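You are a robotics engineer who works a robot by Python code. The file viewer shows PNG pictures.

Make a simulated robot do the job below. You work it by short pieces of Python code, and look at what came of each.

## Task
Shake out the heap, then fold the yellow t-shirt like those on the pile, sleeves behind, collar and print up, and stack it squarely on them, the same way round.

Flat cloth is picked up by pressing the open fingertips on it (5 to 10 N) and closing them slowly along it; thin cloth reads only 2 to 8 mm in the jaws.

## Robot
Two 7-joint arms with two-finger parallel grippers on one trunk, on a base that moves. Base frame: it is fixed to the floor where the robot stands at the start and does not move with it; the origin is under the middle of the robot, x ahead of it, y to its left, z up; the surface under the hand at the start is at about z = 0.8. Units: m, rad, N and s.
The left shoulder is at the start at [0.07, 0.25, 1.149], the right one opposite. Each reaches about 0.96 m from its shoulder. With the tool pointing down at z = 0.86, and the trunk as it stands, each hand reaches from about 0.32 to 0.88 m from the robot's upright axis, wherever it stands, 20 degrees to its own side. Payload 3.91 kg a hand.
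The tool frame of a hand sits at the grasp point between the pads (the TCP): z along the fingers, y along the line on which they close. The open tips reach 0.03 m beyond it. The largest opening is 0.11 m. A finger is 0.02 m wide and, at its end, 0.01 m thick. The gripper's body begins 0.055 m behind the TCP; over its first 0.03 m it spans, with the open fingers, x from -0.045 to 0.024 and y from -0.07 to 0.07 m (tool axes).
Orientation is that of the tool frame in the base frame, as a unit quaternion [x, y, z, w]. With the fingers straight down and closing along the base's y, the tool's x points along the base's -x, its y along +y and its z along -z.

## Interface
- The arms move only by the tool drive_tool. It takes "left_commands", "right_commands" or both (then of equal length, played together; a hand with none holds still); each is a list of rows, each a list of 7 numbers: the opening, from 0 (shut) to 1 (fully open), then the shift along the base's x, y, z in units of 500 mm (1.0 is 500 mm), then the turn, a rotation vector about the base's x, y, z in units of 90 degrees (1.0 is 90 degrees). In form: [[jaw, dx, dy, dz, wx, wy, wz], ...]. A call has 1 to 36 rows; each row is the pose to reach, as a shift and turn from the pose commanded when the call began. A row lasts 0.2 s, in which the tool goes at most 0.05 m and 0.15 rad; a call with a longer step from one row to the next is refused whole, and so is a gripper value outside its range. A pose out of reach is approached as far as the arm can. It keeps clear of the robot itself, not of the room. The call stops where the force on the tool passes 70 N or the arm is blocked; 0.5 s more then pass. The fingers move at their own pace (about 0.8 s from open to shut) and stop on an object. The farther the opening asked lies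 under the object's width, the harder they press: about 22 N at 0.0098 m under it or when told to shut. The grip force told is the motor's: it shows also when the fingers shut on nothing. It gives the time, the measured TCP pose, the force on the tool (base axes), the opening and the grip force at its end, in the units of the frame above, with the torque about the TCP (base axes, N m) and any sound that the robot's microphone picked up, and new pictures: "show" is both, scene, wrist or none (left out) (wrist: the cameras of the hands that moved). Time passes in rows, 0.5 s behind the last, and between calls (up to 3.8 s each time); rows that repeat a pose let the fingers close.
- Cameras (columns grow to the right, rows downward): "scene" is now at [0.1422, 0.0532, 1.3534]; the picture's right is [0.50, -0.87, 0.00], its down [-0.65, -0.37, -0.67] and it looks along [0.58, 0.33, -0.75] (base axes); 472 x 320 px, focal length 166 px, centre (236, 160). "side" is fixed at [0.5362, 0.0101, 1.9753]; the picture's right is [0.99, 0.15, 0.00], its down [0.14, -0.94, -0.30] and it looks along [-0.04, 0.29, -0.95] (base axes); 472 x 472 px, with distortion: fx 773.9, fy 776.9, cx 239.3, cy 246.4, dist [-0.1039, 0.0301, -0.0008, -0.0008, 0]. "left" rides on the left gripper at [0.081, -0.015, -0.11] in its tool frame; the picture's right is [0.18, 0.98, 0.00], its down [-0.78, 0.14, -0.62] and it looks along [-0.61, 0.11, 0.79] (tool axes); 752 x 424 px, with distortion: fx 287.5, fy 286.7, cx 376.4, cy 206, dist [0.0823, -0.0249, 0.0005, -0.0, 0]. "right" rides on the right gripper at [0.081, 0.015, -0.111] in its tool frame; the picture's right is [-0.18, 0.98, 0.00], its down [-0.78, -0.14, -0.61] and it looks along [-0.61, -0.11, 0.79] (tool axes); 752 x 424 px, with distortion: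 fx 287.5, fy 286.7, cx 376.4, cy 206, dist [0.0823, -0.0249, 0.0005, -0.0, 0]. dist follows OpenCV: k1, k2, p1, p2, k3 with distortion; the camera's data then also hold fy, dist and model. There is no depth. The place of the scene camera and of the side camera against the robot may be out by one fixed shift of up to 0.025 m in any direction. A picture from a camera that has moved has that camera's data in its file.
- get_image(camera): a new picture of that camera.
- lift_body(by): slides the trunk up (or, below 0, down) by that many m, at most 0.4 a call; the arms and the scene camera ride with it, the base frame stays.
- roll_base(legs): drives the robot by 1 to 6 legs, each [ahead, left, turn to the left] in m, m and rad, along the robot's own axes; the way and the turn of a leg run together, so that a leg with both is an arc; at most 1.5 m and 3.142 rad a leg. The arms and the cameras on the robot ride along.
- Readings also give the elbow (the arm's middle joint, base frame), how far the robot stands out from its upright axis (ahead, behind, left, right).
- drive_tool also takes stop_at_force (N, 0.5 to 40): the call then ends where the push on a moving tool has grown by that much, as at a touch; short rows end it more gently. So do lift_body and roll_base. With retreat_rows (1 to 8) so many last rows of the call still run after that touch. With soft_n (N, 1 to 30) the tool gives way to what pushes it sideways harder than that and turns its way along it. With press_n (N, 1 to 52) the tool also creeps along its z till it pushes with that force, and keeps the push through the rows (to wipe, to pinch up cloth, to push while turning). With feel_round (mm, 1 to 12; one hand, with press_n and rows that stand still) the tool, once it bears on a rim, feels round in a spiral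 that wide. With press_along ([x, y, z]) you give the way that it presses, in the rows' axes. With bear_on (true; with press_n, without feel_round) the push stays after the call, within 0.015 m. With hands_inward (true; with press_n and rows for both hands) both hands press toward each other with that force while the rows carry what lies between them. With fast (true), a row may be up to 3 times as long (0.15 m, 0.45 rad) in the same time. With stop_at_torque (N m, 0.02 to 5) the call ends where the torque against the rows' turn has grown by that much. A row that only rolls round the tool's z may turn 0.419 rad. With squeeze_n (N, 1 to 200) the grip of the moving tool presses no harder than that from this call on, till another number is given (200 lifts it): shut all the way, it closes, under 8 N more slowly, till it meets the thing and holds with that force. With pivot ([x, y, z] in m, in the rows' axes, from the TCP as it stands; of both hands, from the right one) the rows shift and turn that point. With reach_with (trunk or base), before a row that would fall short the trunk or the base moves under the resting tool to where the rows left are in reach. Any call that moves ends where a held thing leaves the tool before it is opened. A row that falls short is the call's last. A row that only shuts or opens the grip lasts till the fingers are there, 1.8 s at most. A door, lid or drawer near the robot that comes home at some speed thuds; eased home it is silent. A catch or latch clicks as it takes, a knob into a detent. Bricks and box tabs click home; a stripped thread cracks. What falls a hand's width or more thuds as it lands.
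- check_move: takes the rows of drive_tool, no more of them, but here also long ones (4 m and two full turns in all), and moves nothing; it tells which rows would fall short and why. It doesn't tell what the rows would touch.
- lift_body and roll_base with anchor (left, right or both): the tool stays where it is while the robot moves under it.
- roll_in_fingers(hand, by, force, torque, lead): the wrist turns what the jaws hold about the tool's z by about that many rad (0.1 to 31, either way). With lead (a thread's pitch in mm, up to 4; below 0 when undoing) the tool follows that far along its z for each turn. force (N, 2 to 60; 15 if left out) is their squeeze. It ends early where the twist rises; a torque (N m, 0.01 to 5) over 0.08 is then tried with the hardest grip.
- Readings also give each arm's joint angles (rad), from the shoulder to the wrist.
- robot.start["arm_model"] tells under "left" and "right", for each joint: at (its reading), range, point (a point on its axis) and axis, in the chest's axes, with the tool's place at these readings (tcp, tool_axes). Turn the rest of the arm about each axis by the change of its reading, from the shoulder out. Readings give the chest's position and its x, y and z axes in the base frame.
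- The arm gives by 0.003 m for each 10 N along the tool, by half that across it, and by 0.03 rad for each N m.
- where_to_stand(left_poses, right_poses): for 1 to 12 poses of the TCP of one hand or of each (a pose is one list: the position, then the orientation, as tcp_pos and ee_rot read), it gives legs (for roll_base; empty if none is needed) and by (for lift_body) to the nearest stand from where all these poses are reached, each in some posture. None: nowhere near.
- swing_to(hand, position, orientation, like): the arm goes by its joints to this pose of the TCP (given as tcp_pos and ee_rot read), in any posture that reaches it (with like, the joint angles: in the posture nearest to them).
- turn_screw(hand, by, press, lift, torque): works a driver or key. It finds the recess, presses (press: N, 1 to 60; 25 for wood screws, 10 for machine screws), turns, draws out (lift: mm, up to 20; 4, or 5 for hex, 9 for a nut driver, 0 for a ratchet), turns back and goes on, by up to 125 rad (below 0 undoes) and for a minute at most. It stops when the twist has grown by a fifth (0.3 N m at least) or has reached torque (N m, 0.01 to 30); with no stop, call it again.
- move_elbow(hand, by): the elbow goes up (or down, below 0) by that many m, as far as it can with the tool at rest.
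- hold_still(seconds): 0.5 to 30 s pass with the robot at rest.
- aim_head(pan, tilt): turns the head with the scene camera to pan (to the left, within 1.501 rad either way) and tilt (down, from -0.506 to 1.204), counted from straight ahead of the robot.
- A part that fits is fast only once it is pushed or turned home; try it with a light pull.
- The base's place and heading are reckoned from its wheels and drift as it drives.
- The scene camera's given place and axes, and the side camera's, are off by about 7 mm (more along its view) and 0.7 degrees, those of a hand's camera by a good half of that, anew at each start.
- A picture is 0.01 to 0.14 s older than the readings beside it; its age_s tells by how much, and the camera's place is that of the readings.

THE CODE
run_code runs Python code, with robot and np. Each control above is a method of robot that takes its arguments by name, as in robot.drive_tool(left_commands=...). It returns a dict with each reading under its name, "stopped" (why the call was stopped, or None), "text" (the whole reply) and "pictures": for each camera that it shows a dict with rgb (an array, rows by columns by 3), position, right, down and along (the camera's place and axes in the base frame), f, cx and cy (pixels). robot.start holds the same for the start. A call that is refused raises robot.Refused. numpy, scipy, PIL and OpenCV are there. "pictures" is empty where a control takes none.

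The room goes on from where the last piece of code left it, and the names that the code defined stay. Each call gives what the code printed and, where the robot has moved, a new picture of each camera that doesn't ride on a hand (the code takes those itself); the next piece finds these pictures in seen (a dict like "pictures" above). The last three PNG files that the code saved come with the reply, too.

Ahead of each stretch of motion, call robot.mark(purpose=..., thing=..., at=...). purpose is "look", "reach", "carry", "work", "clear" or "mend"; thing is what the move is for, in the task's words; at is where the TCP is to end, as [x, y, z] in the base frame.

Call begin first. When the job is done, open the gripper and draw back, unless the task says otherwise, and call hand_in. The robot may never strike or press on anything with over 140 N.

Request:
begin()

```text
The code runs in /workdir/runs/start0.
time: 0.0
left_tcp_pos: [0.4359, 0.5128, 1.0471]
left_ee_rot: [0.003, 1.0, -0.002, 0.0]
left_force: [0.0, 0.0, 0.0]
left_wrist_torque: [0.0, 0.0, 0.0]
left_finger_gap: 0.11
left_finger_force: 0.0
left_joint angles: [2.436, 1.543, -2.203, 1.986, 1.686, -1.772, 0.443]
left_elbow: [0.0969, 0.6491, 1.162]
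right_tcp_pos: [0.5694, 0.0868, 1.1182]
right_ee_rot: [-0.003, 1.0, 0.0, 0.002]
right_force: [0.0, 0.0, 0.0]
right_wrist_torque: [0.0, 0.0, 0.0]
right_finger_gap: 0.11
right_finger_force: 0.1
right_joint angles: [1.855, 0.091, -1.529, 1.386, -1.307, 1.684, -1.833]
right_elbow: [0.454, -0.2659, 1.262]
trunk travel left (down, up): [-0.584, 0.356]
robot x, y, heading: [0.0027, 0.0015, 0.006]
stands out: [0.62, 0.29, 0.72, 0.33]
chest position: [0.0039, 0.0025, 1.1487]
chest axes: [[1.0, 0.0, -0.0034], [0.0, 1.0, -0.0021], [0.0034, 0.0021, 1.0]]
head pan, tilt: [0.522, 0.838]
at 0 s; pictures: scene, side
```

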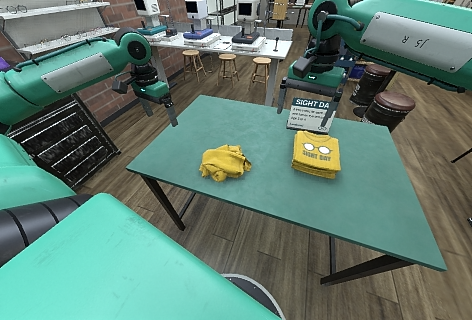

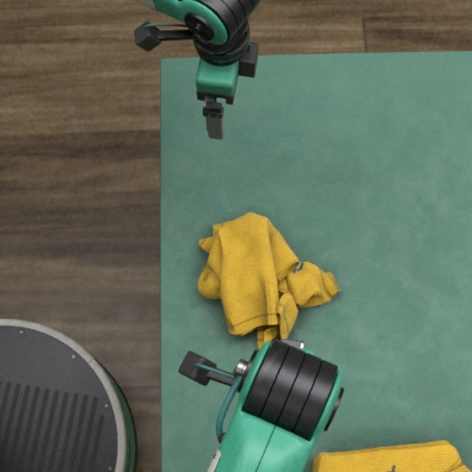

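```python
import cv2, os
from PIL import Image
print(robot.start.keys())
print({k:v for k,v in robot.start.items() if k not in('pictures','text')})
def save(name,rgb,scale=1,crop=None):
    im=Image.fromarray(np.asarray(rgb).astype(np.uint8))
    if crop: im=im.crop(crop)
    if scale!=1: im=im.resize((int(im.width*scale),int(im.height*scale)),Image.LANCZOS)
    im.save(name)
P={}
for c in ['scene','side','left','right']:
    r=robot.get_image(camera=c)
    P[c]=r['pictures'][c]
    print(c,{k:v for k,v in P[c].items() if k!='rgb'})
save('scene.png',P['scene']['rgb'],3)
save('l.png',P['left']['rgb'],1.6)
save('r.png',P['right']['rgb'],1.6)
```

```text
dict_keys(['stopped', 'text', 'time', 'left_tcp_pos', 'left_ee_rot', 'left_force', 'left_wrist_torque', 'left_finger_gap', 'left_finger_force', 'left_joint angles', 'left_elbow', 'right_tcp_pos', 'right_ee_rot', 'right_force', 'right_wrist_torque', 'right_finger_gap', 'right_finger_force', 'right_joint angles', 'right_elbow', 'trunk travel left (down, up)', 'robot x, y, heading', 'stands out', 'chest position', 'chest axes', 'head pan, tilt', 'pictures', 'arm_model'])
{'stopped': None, 'time': 0.0, 'left_tcp_pos': [0.4359, 0.5128, 1.0471], 'left_ee_rot': [0.003, 1.0, -0.002, 0.0], 'left_force': [0.0, 0.0, 0.0], 'left_wrist_torque': [0.0, 0.0, 0.0], 'left_finger_gap': 0.11, 'left_finger_force': 0.0, 'left_joint angles': [2.436, 1.543, -2.203, 1.986, 1.686, -1.772, 0.443], 'left_elbow': [0.0969, 0.6491, 1.162], 'right_tcp_pos': [0.5694, 0.0868, 1.1182], 'right_ee_rot': [-0.003, 1.0, 0.0, 0.002], 'right_force': [0.0, 0.0, 0.0], 'right_wrist_torque': [0.0, 0.0, 0.0], 'right_finger_gap': 0.11, 'right_finger_force': 0.1, 'right_joint angles': [1.855, 0.091, -1.529, 1.386, -1.307, 1.684, -1.833], 'right_elbow': [0.454, -0.2659, 1.262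], 'trunk travel left (down, up)': [-0.584, 0.356], 'robot x, y, heading': [0.0027, 0.0015, 0.006], 'stands out': [0.62, 0.29, 0.72, 0.33], 'chest position': [0.0039, 0.0025, 1.1487], 'chest axes': [[1.0, 0.0, -0.0034], [0.0, 1.0, -0.0021], [0.0034, 0.0021, 1.0]], 'head pan, tilt': [0.522, 0.838], 'arm_model': {'left': {'at': [2.43596, 1.54235, -2.20278, 1.98549, 1.68599, -1.77099, 0.44262], 'range': [[-1.15192, 2.96706], [-0.40143, 2.56563], [-2.56563, 2.56563], [0.03491, 2.51327], [-2.86234, 2.86234], [-2.00713, 2.00713], [-3.00197, 3.00197]], 'point': [[0.0661, 0.172, 0.0009], [0.0661, 0.2476, 0.0011], [0.0683, 0.3675, 0.0039], [0.0929, 0.6469, 0.0153], [0.2055, 0.6148, 0.0418], [0.4274, 0.5081, 0.0934], [0.4278, 0.5082, 0.0384]], 'axis': [[0.0, -1.0, -0.0021], [-0.7634, -0.0014, 0.6459], [-0.0183, -0.9995, -0.0238], [0.2347, 0.0188, -0.9719], [-0.8822, 0.4241, -0.2048], [-0.4326, -0.9016, -0.0036], [-0.007, -0.0006, 1.0]], 'slides': [False, False, False, False, False, False, False], 'tcp': [0.4288, 0.5082, -0.0966], 'tool_axes': [[-1.0, 0.0048, -0.007], [0.0048, 1.0, 0.0006], [0.007, 0.0006, -1.0]]}, 'right': {'at': [1.85598, 0.09023, -1.52908, 1.38614, -1.30795, 1.68337, -1.8319], 'range': [[-1.15192, 2.96706], [-0.40143, 2.56563], [-2.56563, 2.56563], [0.03491, 2.51327], [-2.86234, 2.86234], [-2.00713, 2.00713], [-3.00197, 3.00197]], 'point': [[0.0661, -0.1768, 0.0002], [0.0661, -0.2524, 0.0], [0.1807, -0.2633, 0.034], [0.4495, -0.2688, 0.1147], [0.4974, -0.1604, 0.134], [0.56, 0.0814, 0.1639], [0.5605, 0.0817, 0.1089]], 'axis': [[0.0, -1.0, -0.0021], [0.2846, 0.002, -0.9587], [0.9548, -0.0908, 0.2832], [-0.2879, -0.0436, 0.9567], [0.2485, 0.9613, 0.1186], [-0.9679, 0.2513, -0.0083], [0.0096, 0.004, -0.9999]], 'slides': [False, False, False, False, False, False, False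], 'tcp': [0.5618, 0.0822, -0.0261], 'tool_axes': [[-0.9999, -0.0071, -0.0097], [-0.0071, 1.0, 0.0039], [0.0096, 0.004, -0.9999]]}}}
scene {'position': array([0.1422, 0.0532, 1.3534]), 'right': array([ 4.988e-01, -8.667e-01,  1.000e-04]), 'down': array([-0.6459, -0.3718, -0.6668]), 'along': array([ 0.5779,  0.3325, -0.7453]), 'f': 165.8, 'cx': 236.0, 'cy': 160.0, 'age_s': 0.112}
side {'position': array([0.5362, 0.0101, 1.9753]), 'right': array([0.9888, 0.1492, 0.    ]), 'down': array([ 0.1425, -0.9441, -0.2974]), 'along': array([-0.0444,  0.2941, -0.9548]), 'f': 773.9, 'cx': 239.3, 'cy': 246.4, 'fy': 776.9, 'dist': array([-0.1039,  0.0301, -0.0008, -0.0008,  0.    ]), 'model': 'radial', 'age_s': 0.119}
left {'position': array([0.355 , 0.4999, 1.1568]), 'right': array([-0.1737,  0.9847, -0.0027]), 'down': array([0.7762, 0.1386, 0.6151]), 'along': array([ 0.606 ,  0.1048, -0.7885]), 'f': 287.5, 'cx': 376.4, 'cy': 206.0, 'fy': 286.7, 'dist': array([ 0.0823, -0.0249,  0.0005, -0.    ,  0.    ]), 'model': 'radial', 'age_s': 0.109}
right {'position': array([0.4888, 0.1005, 1.229 ]), 'right': array([0.1708, 0.9853, 0.001 ]), 'down': array([ 0.775 , -0.135 ,  0.6174]), 'along': array([ 0.6085, -0.1048, -0.7867]), 'f': 287.5, 'cx': 376.4, 'cy': 206.0, 'fy': 286.7, 'dist': array([ 0.0823, -0.0249,  0.0005, -0.    ,  0.    ]), 'model': 'radial', 'age_s': 0.108}
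at 0 s; pictures: scene.png, l.png, r.png
```

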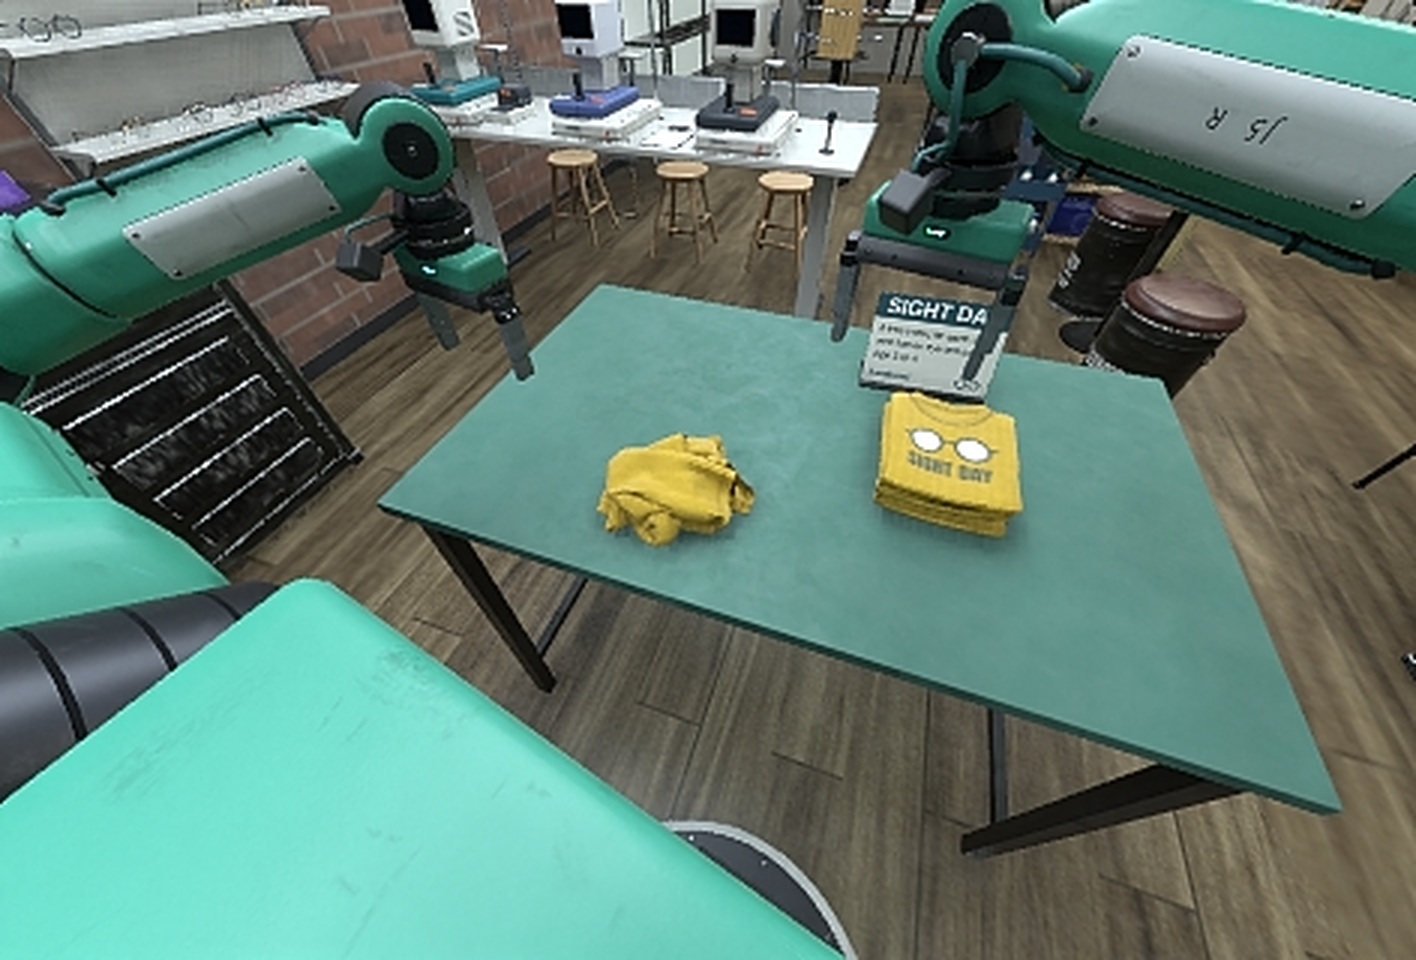

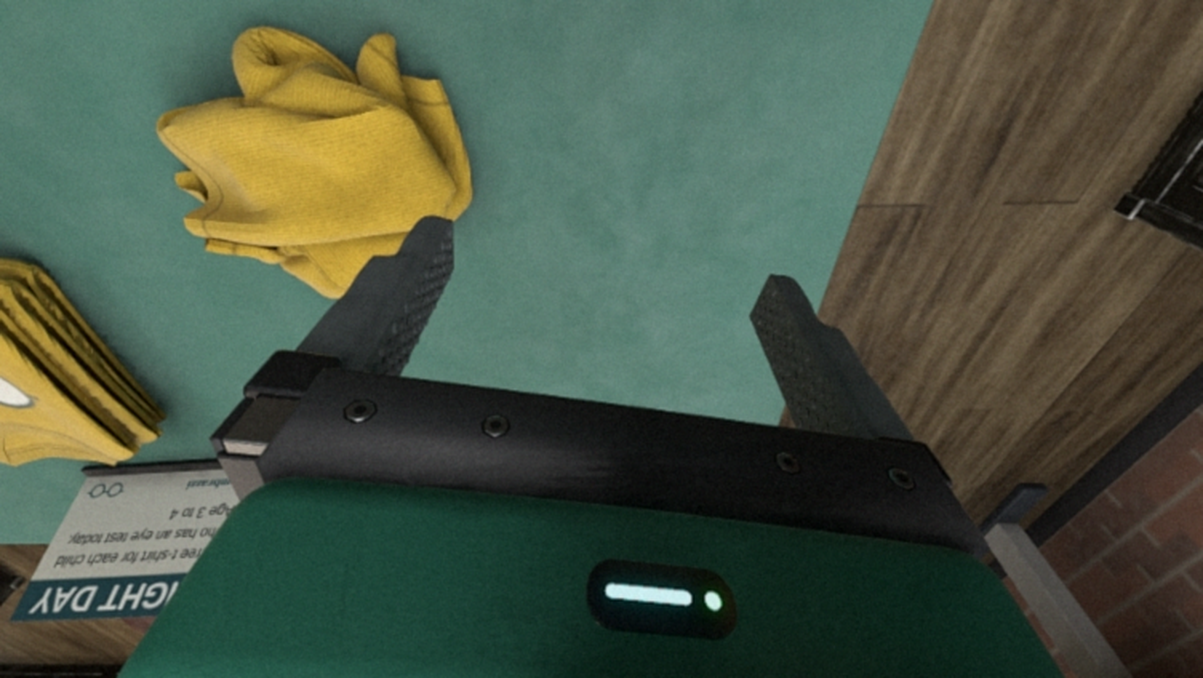

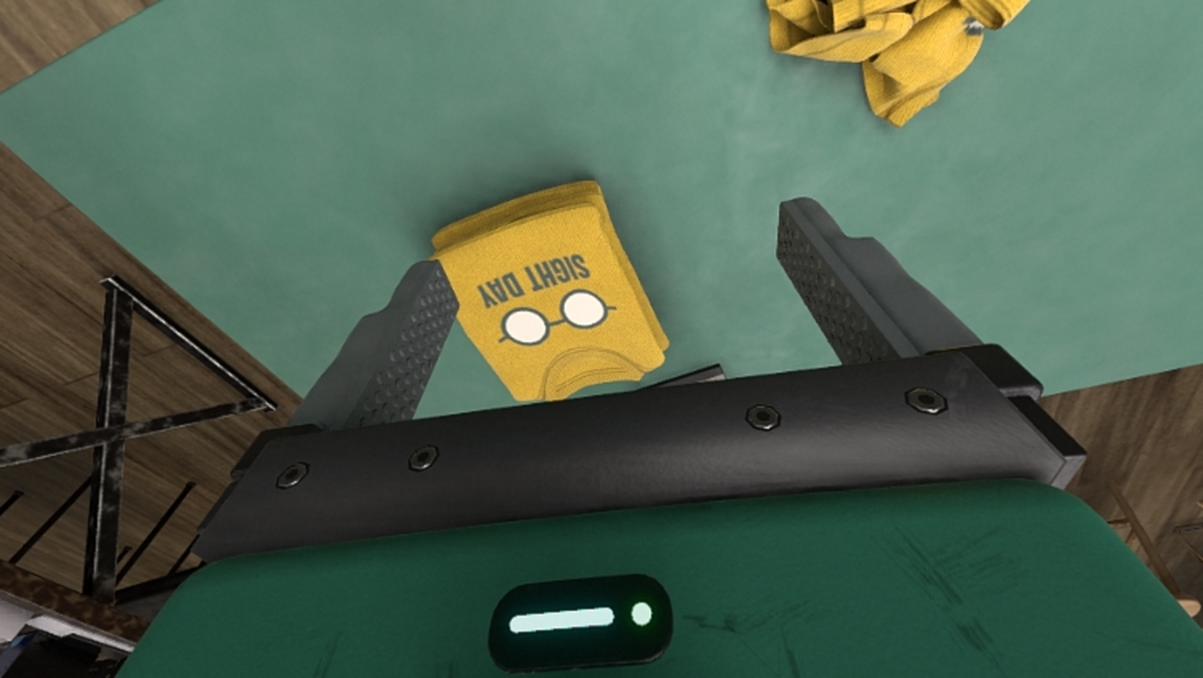

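```python
from PIL import ImageDraw
from scipy.spatial.transform import Rotation as Rot
def camK(c):
    return np.array([[c['f'],0,c['cx']],[0,c.get('fy',c['f']),c['cy']],[0,0,1.]]), np.array(c.get('dist',np.zeros(5)),float)
def camR(c):
    R=np.array([c['right'],c['down'],c['along']],float)
    u,s,vt=np.linalg.svd(R); return u@vt
def proj(c,pts):
    pts=np.atleast_2d(np.array(pts,float)); K,d=camK(c)
    q=(pts-c['position'])@camR(c).T
    z=np.where(q[:,2]>1e-3,q[:,2],1e-3)
    x=q[:,0]/z;y=q[:,1]/z;r2=x*x+y*y
    k=1+d[0]*r2+d[1]*r2*r2
    xd=x*k+2*d[2]*x*y+d[3]*(r2+2*x*x); yd=y*k+d[2]*(r2+2*y*y)+2*d[3]*x*y
    uv=np.stack([K[0,0]*xd+K[0,2],K[1,1]*yd+K[1,2]],1)
    if np.any(d!=0): uv[r2>2.9]=-1e4
    uv[q[:,2]<=1e-3]=-1e4
    return uv
def ray(c,u,v):
    K,d=camK(c)
    p=cv2.undistortPointsIter(np.array([[[u,v]]],float),K,d,None,None,(3,50,1e-9))[0,0]
    r=camR(c).T@np.array([p[0],p[1],1.]); return r/np.linalg.norm(r)
def hit(c,u,v,z=0.8):
    r=ray(c,u,v); return c['position']+r*(z-c['position'][2])/r[2]
def tri(obs):
    A=np.zeros((3,3));b=np.zeros(3)
    for c,u,v in obs:
        r=ray(c,u,v);M=np.eye(3)-np.outer(r,r);A+=M;b+=M@c['position']
    p=np.linalg.solve(A,b)
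    return p,[float(np.linalg.norm(np.cross(p-c['position'],ray(c,u,v)))) for c,u,v in obs]
def top(c,z=0.8,xr=(0.25,1.25),yr=(-0.6,0.9),res=0.0015,grid=0.1,name=None):
    # picture up = +x, picture left = +y
    xs=np.arange(xr[1],xr[0],-res); ys=np.arange(yr[1],yr[0],-res)
    X,Y=np.meshgrid(xs,ys,indexing='ij')
    uv=proj(c,np.stack([X.ravel(),Y.ravel(),np.full(X.size,z)],1)).astype(np.float32)
    im=cv2.remap(np.ascontiguousarray(c['rgb']).astype(np.uint8),uv[:,0].reshape(X.shape),uv[:,1].reshape(X.shape),cv2.INTER_CUBIC)
    im=Image.fromarray(im);dr=ImageDraw.Draw(im,'RGBA')
    if grid:
        for x in np.arange(np.ceil(xr[0]/grid)*grid,xr[1],grid):
            r=(xr[1]-x)/res; dr.line([(0,r),(im.width,r)],fill=(255,255,255,70)); dr.text((2,r),'%.2f'%x,fill=(255,60,60,255))
        for y in np.arange(np.ceil(yr[0]/grid)*grid,yr[1],grid):
            q=(yr[1]-y)/res; dr.line([(q,0),(q,im.height)],fill=(255,255,255,70)); dr.text((q+2,2),'%.2f'%y,fill=(255,60,60,255))
    if name: im.save(name)
    return im
top(P['scene'],name='a.png');top(P['side'],name='b.png',xr=(0.2,0.9),yr=(0,0.8),res=0.001)
top(P['right'],name='c.png')
```

```text
at 0 s; pictures: a.png, b.png, c.png
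```

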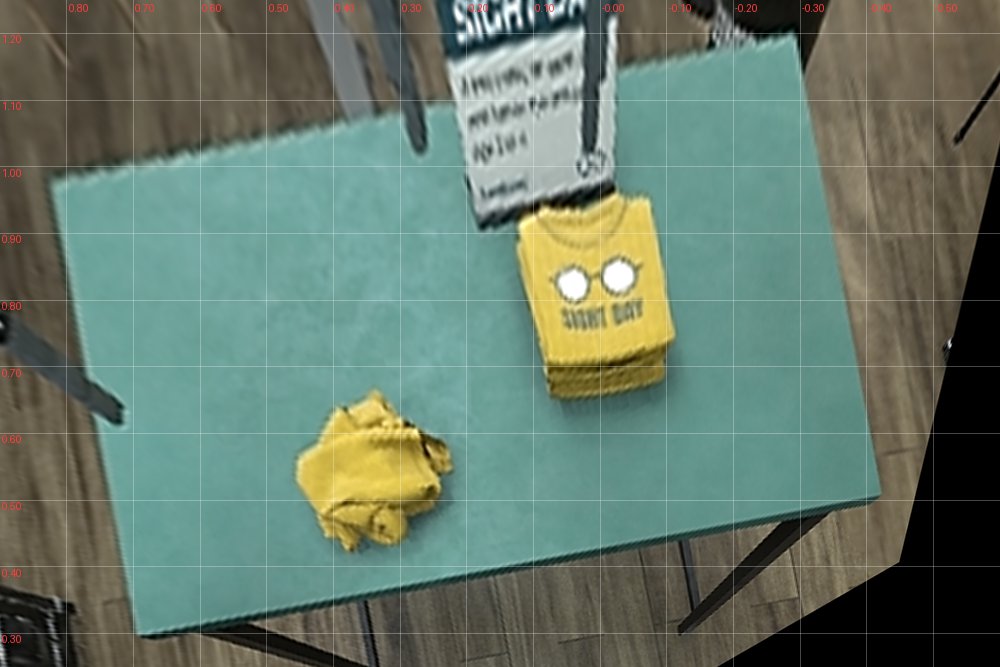

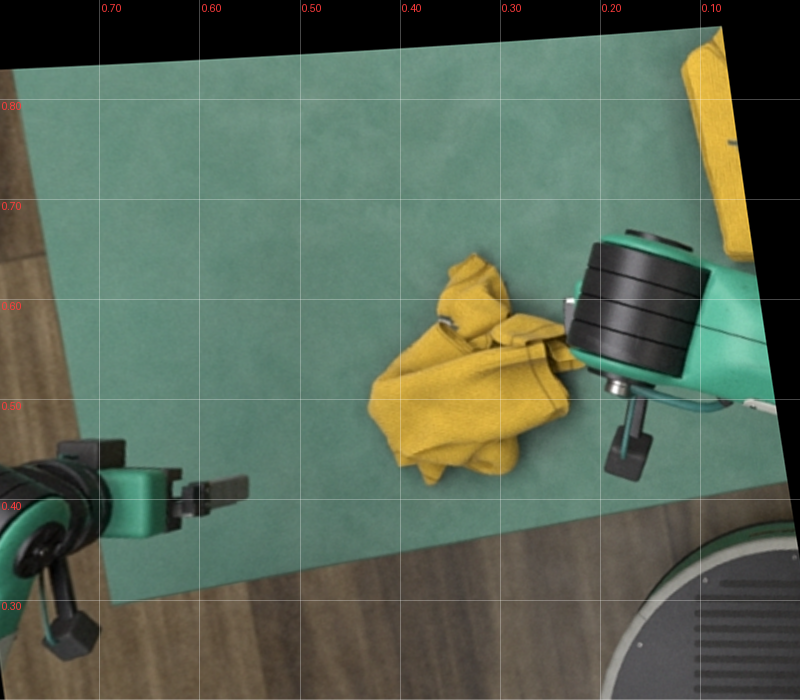

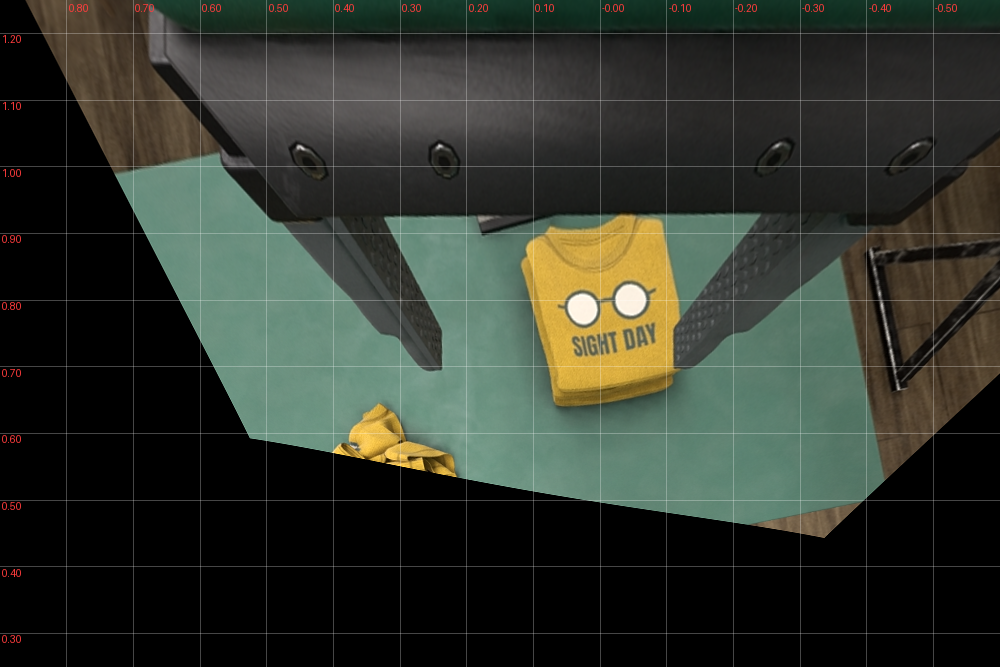

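```python
def avg(cam,n=4):
    ims=[robot.get_image(camera=cam)['pictures'][cam] for _ in range(n)]
    c=dict(ims[-1]); c['rgb']=np.mean([i['rgb'].astype(float) for i in ims],0).round().astype(np.uint8); return c
for c in P: P[c]=avg(c)
P0=dict(P)
save('a.png',P['side']['rgb'],6,(185,195,355,365))
save('b.png',np.rot90(P['left']['rgb'],2),3.2,(440,110,752,424))
save('c.png',np.rot90(P['right']['rgb'],2),3.0,(90,150,520,424))
```

```text
at 0 s; pictures: a.png, b.png, c.png
```

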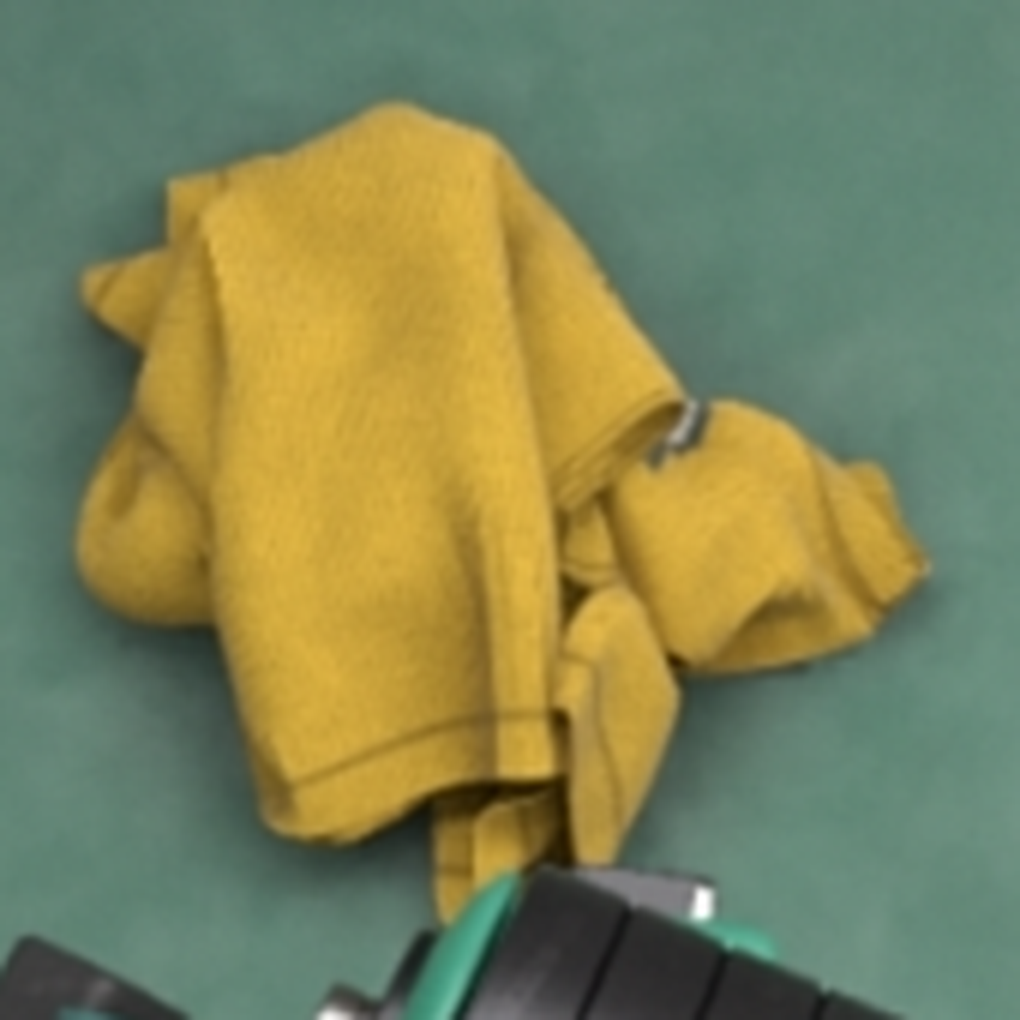

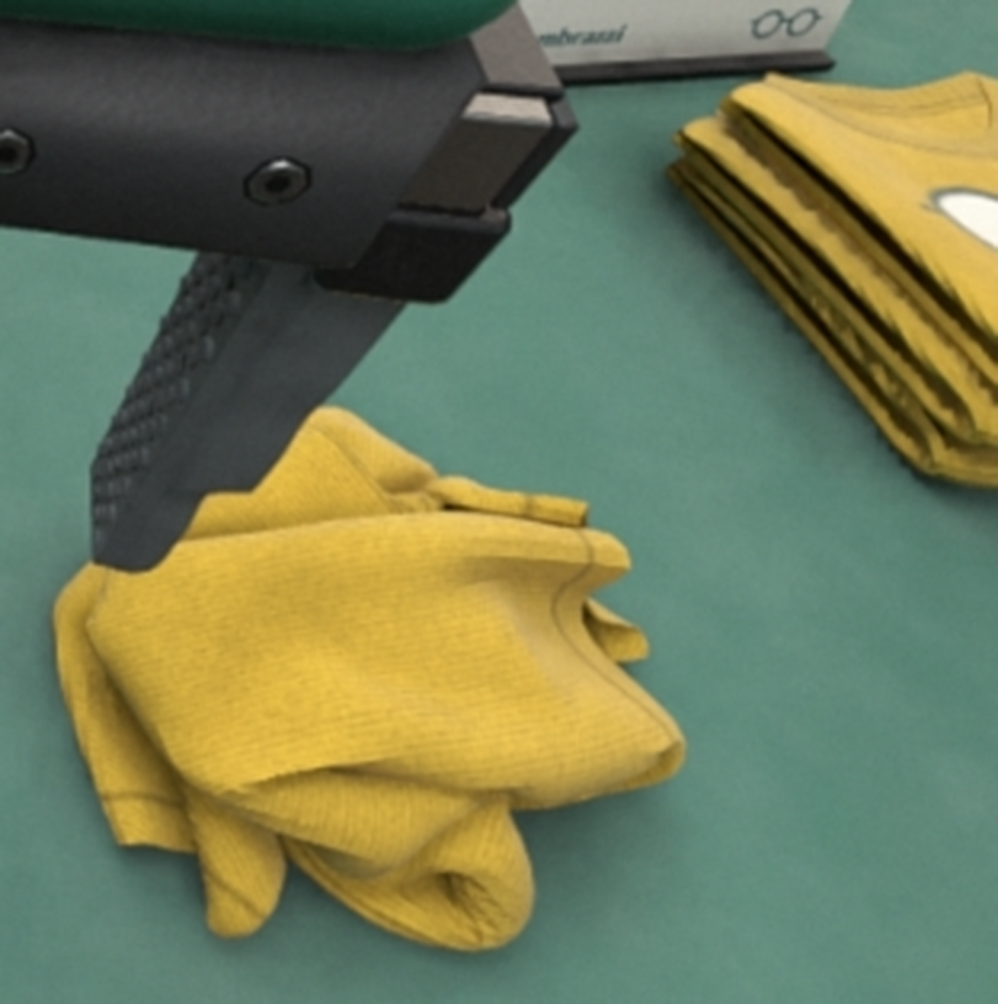

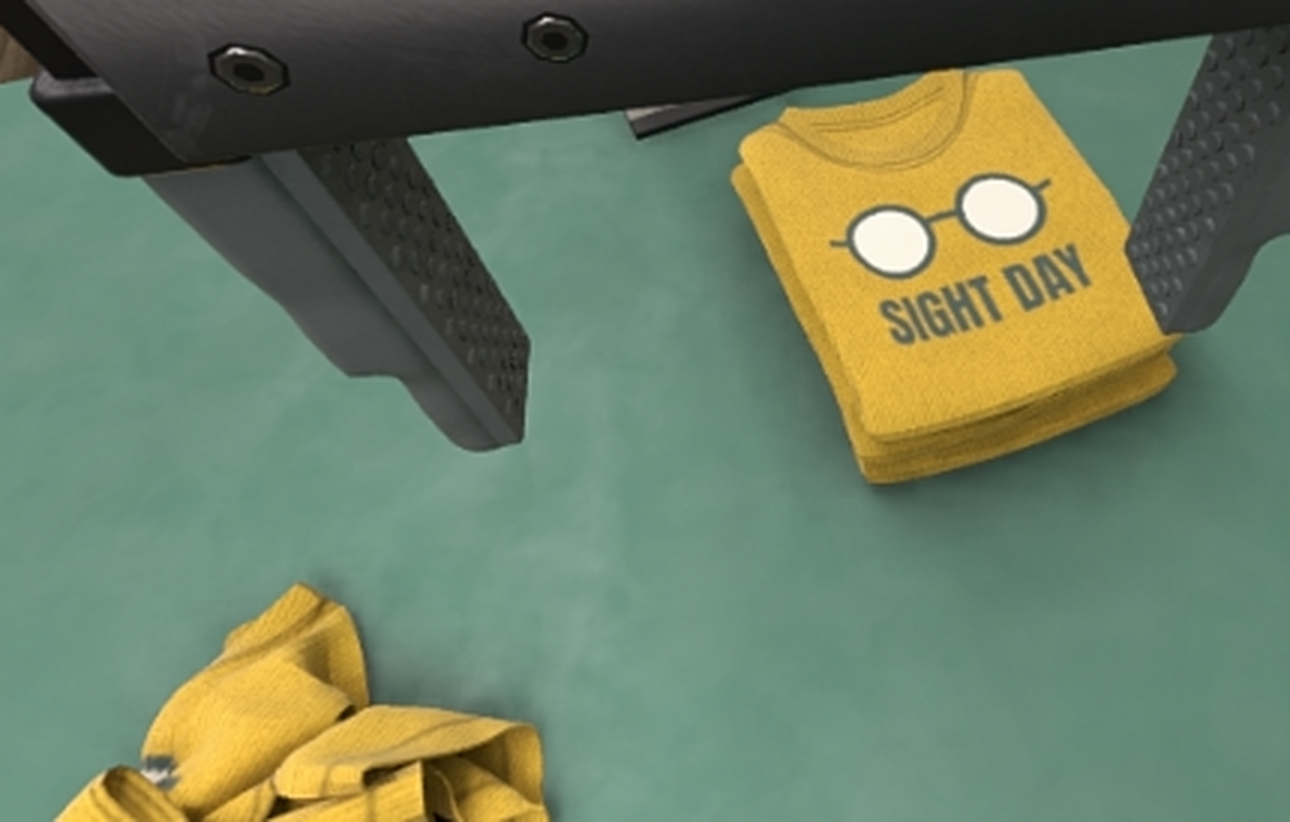

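```python
def blobs(c,box):
    a=c['rgb'][box[1]:box[3],box[0]:box[2]].astype(int)
    m=((a.min(2)>190)).astype(np.uint8)
    n,l,s,ce=cv2.connectedComponentsWithStats(m)
    return [(ce[i][0]+box[0],ce[i][1]+box[1],s[i][4]) for i in range(1,n) if s[i][4]>8]
bs=blobs(P['scene'],(295,140,338,160));br=blobs(P['right'],(300,170,400,230));print(bs,br)
bs=sorted(bs);br=sorted(br)[::-1]
for a,b in zip(bs,br): print(tri([(P['scene'],a[0],a[1]),(P['right'],b[0],b[1])]))
# table corner near-left
print(tri([(P['scene'],380/3,504/3),(P['side'],161,59)]))
print('heap hem corner',tri([(P['left'],752-(440+680/3.2)-0.5,424-(110+745/3.2)-0.5),(P['side'],185+275/6-.5,195+815/6-.5)]))
print('sleeve corner',tri([(P['left'],752-(440+120/3.2)-0.5,424-(110+842/3.2)-0.5),(P['side'],185+168/6-.5,195+182/6-.5)]))
print('tip',tri([(P['left'],752-(440+225/3.2)-0.5,424-(110+935/3.2)-0.5),(P['side'],185+82/6-.5,195+282/6-.5)]))
print('far tip',tri([(P['right'],752-(90+303/3)-0.5,424-(150+583/3)-0.5),(P['side'],185+928/6-.5,195+568/6-.5)]))
top(P['right'],z=0.85,xr=(0.58,0.92),yr=(-0.15,0.19),res=0.0004,grid=0.02,name='a.png')
save('b.png',P['scene']['rgb'],10,(275,90,355,190))
save('c.png',P['scene']['rgb'],12,(190,135,260,190))
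```

```text
[(np.float64(308.45), np.float64(146.375), np.int32(40)), (np.float64(323.59574468085106), np.float64(149.5531914893617), np.int32(47))] [(np.float64(364.247311827957), np.float64(192.94892473118279), np.int32(372)), (np.float64(328.2225274725275), np.float64(203.97527472527472), np.int32(364))]
(array([0.73665939, 0.04060928, 0.87091406]), [0.00179920649596683, 0.001799206495966817])
(array([ 0.74510651, -0.01800105,  0.8742156 ]), [0.0019416504079962126, 0.001941650407996212])
(array([0.29729955, 0.68700323, 0.79812119]), [0.0008711693510658272, 0.0008711693510655318])
heap hem corner (array([0.49164594, 0.23185144, 0.83040396]), [0.0025961016207844676, 0.002596101620784638])
sleeve corner (array([0.43518233, 0.40094445, 0.80337791]), [0.0014059685530093864, 0.0014059685530093448])
tip (array([0.41622651, 0.37003744, 0.80181764]), [0.0005704129605071644, 0.0005704129605071965])
far tip (array([0.64534906, 0.32660433, 0.80341076]), [0.0016610451920129232, 0.0016610451920128144])
at 0 s; pictures: a.png, b.png, c.png
```

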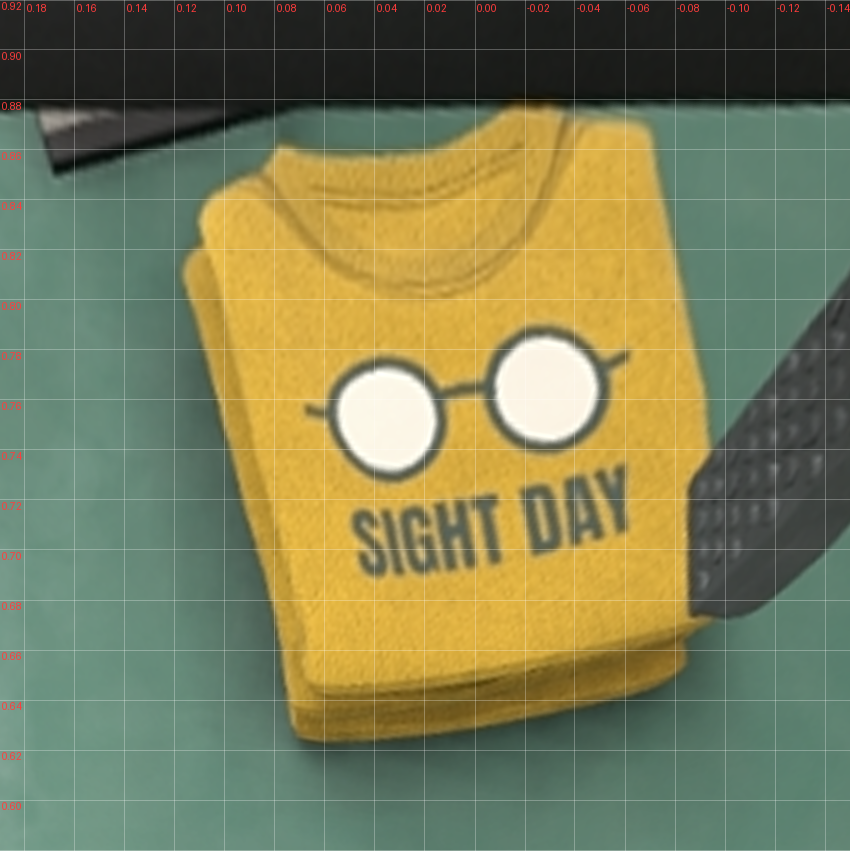

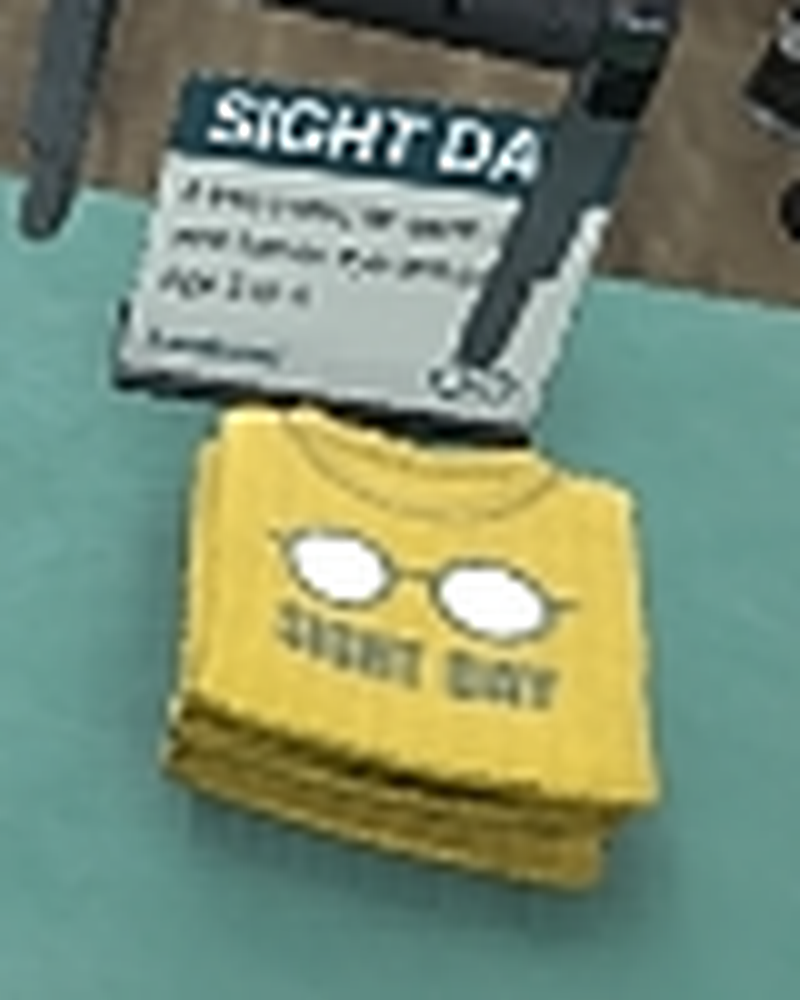

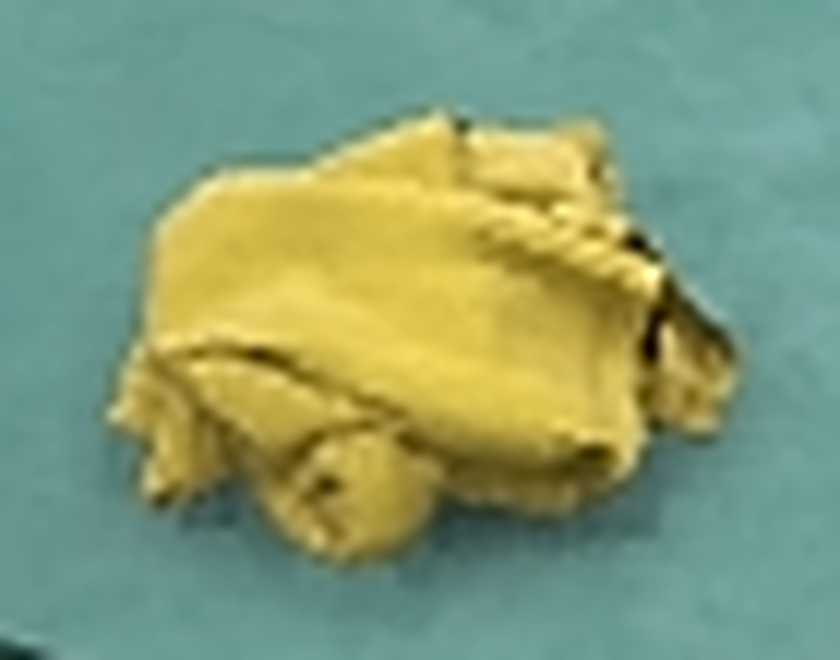

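```python
s=P['scene']
for n,(u,v) in dict(rack1=(358/3,458/3),rack2=(220/3,562/3),wall1=(360/3,350/3),wall2=(550/3,225/3),legL=(550/3,690/3),legR=(968/3,853/3)).items(): print(n,hit(s,u,v,0).round(2))
TH=np.radians(10.6); EU=np.array([np.cos(TH),np.sin(TH),0]); EV=np.array([-np.sin(TH),np.cos(TH),0]); EZ=np.array([0,0,1.])
def W(u,v,z): return EU*u+EV*v+EZ*z
def T(p): p=np.array(p); return np.array([p@EU,p@EV,p[2]])
for n,(u,v) in dict(nl=(380/3,504/3),nr=(1340/3,808/3),fl=(603/3,285/3),fr=(1160/3,379/3)).items(): print(n,T(hit(s,u,v,0.8)).round(3))
print('side edge',[T(hit(P['side'],u,v,0.8)).round(3) for u,v in [(161,59),(160,460),(470,50)]])
print('base', [hit(P['side'],u,v,z).round(3) for z in (0.2,0.3) for u,v in [(137,460),(10,320),(95,358)]])
print('sign',T(hit(s,275+112/10,90+388/10,0.8)),T(hit(s,275+530/10,90+445/10,0.8)))
```

```text
rack1 [0.63 1.87 0.  ]
rack2 [0.11 1.83 0.  ]
wall1 [1.08 2.51 0.  ]
wall2 [2.66 2.73 0.  ]
legL [0.34 0.65 0.  ]
legR [ 0.53 -0.38  0.  ]
nl [0.418 0.618 0.8  ]
nr [ 0.423 -0.507  0.8  ]
fl [1.105 0.617 0.8  ]
fr [ 1.123 -0.507  0.8  ]
side edge [array([0.418, 0.62 , 0.8  ]), array([ 0.413, -0.048,  0.8  ]), array([0.96 , 0.622, 0.8  ])]
base [array([0.302, 0.031, 0.2  ]), array([-0.053,  0.297,  0.2  ]), array([0.164, 0.241, 0.2  ]), array([0.315, 0.029, 0.3  ]), array([-0.02 ,  0.281,  0.3  ]), array([0.185, 0.228, 0.3  ])]
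sign [0.9190171  0.00936879 0.8       ] [ 0.94261047 -0.20219944  0.8       ]
at 0 s; pictures: none, as the robot has not moved
```

```python
x0,y0,h0=robot.start['robot x, y, heading']
def leg_to(u,v,h,cur):
    x0,y0,h0=cur; d=W(u,v,0)[:2]-np.array([x0,y0]); dh=h-h0
    a=h0+dh/2; c,s_=np.cos(a),np.sin(a); k=1/np.sinc(dh/2/np.pi)
    return [float(k*(c*d[0]+s_*d[1])),float(k*(-s_*d[0]+c*d[1])),float(dh)]
leg=leg_to(0.06,0.27,TH,(x0,y0,h0));print(leg)
robot.mark(purpose='reach',thing='heap of the yellow t-shirt',at=W(0.63,0.35,1.12).tolist())
S=robot.roll_base(legs=[leg]);print(S['text'])
S=robot.aim_head(pan=0.0,tilt=0.85)
for c in P: P[c]=avg(c)
save('a.png',P['scene']['rgb'],3)
save('b.png',np.rot90(P['right']['rgb'],2),1.8)
save('c.png',np.rot90(P['left']['rgb'],2),1.8)
```

```text
[0.032839523718493496, 0.2734114485431589, 0.17900490071139893]
time: 2.4
left_tcp_pos: [0.3444, 0.8579, 1.046]
left_ee_rot: [-0.088, 0.996, -0.004, 0.0]
left_force: [0.0, 0.0, -0.3]
left_wrist_torque: [0.01, 0.0, -0.01]
left_finger_gap: 0.11
left_finger_force: 0.1
left_joint angles: [2.435, 1.543, -2.203, 1.984, 1.688, -1.772, 0.442]
left_elbow: [-0.014, 0.9301, 1.1619]
right_tcp_pos: [0.5527, 0.4631, 1.1177]
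right_ee_rot: [-0.094, 0.996, -0.002, 0.001]
right_force: [0.0, -0.4, -0.2]
right_wrist_torque: [0.06, 0.0, 0.0]
right_finger_gap: 0.11
right_finger_force: 0.3
right_joint angles: [1.855, 0.089, -1.529, 1.382, -1.307, 1.686, -1.833]
right_elbow: [0.5019, 0.094, 1.262]
trunk travel left (down, up): [-0.584, 0.356]
robot x, y, heading: [0.0081, 0.27, 0.185]
stands out: [0.62, 0.29, 0.72, 0.33]
chest position: [0.0114, 0.2778, 1.1484]
chest axes: [[0.9837, 0.1799, -0.0035], [-0.1799, 0.9837, -0.003], [0.0029, 0.0036, 1.0]]
head pan, tilt: [0.522, 0.838]
at 4 s; pictures: scene, side, a.png, b.png, c.png
```

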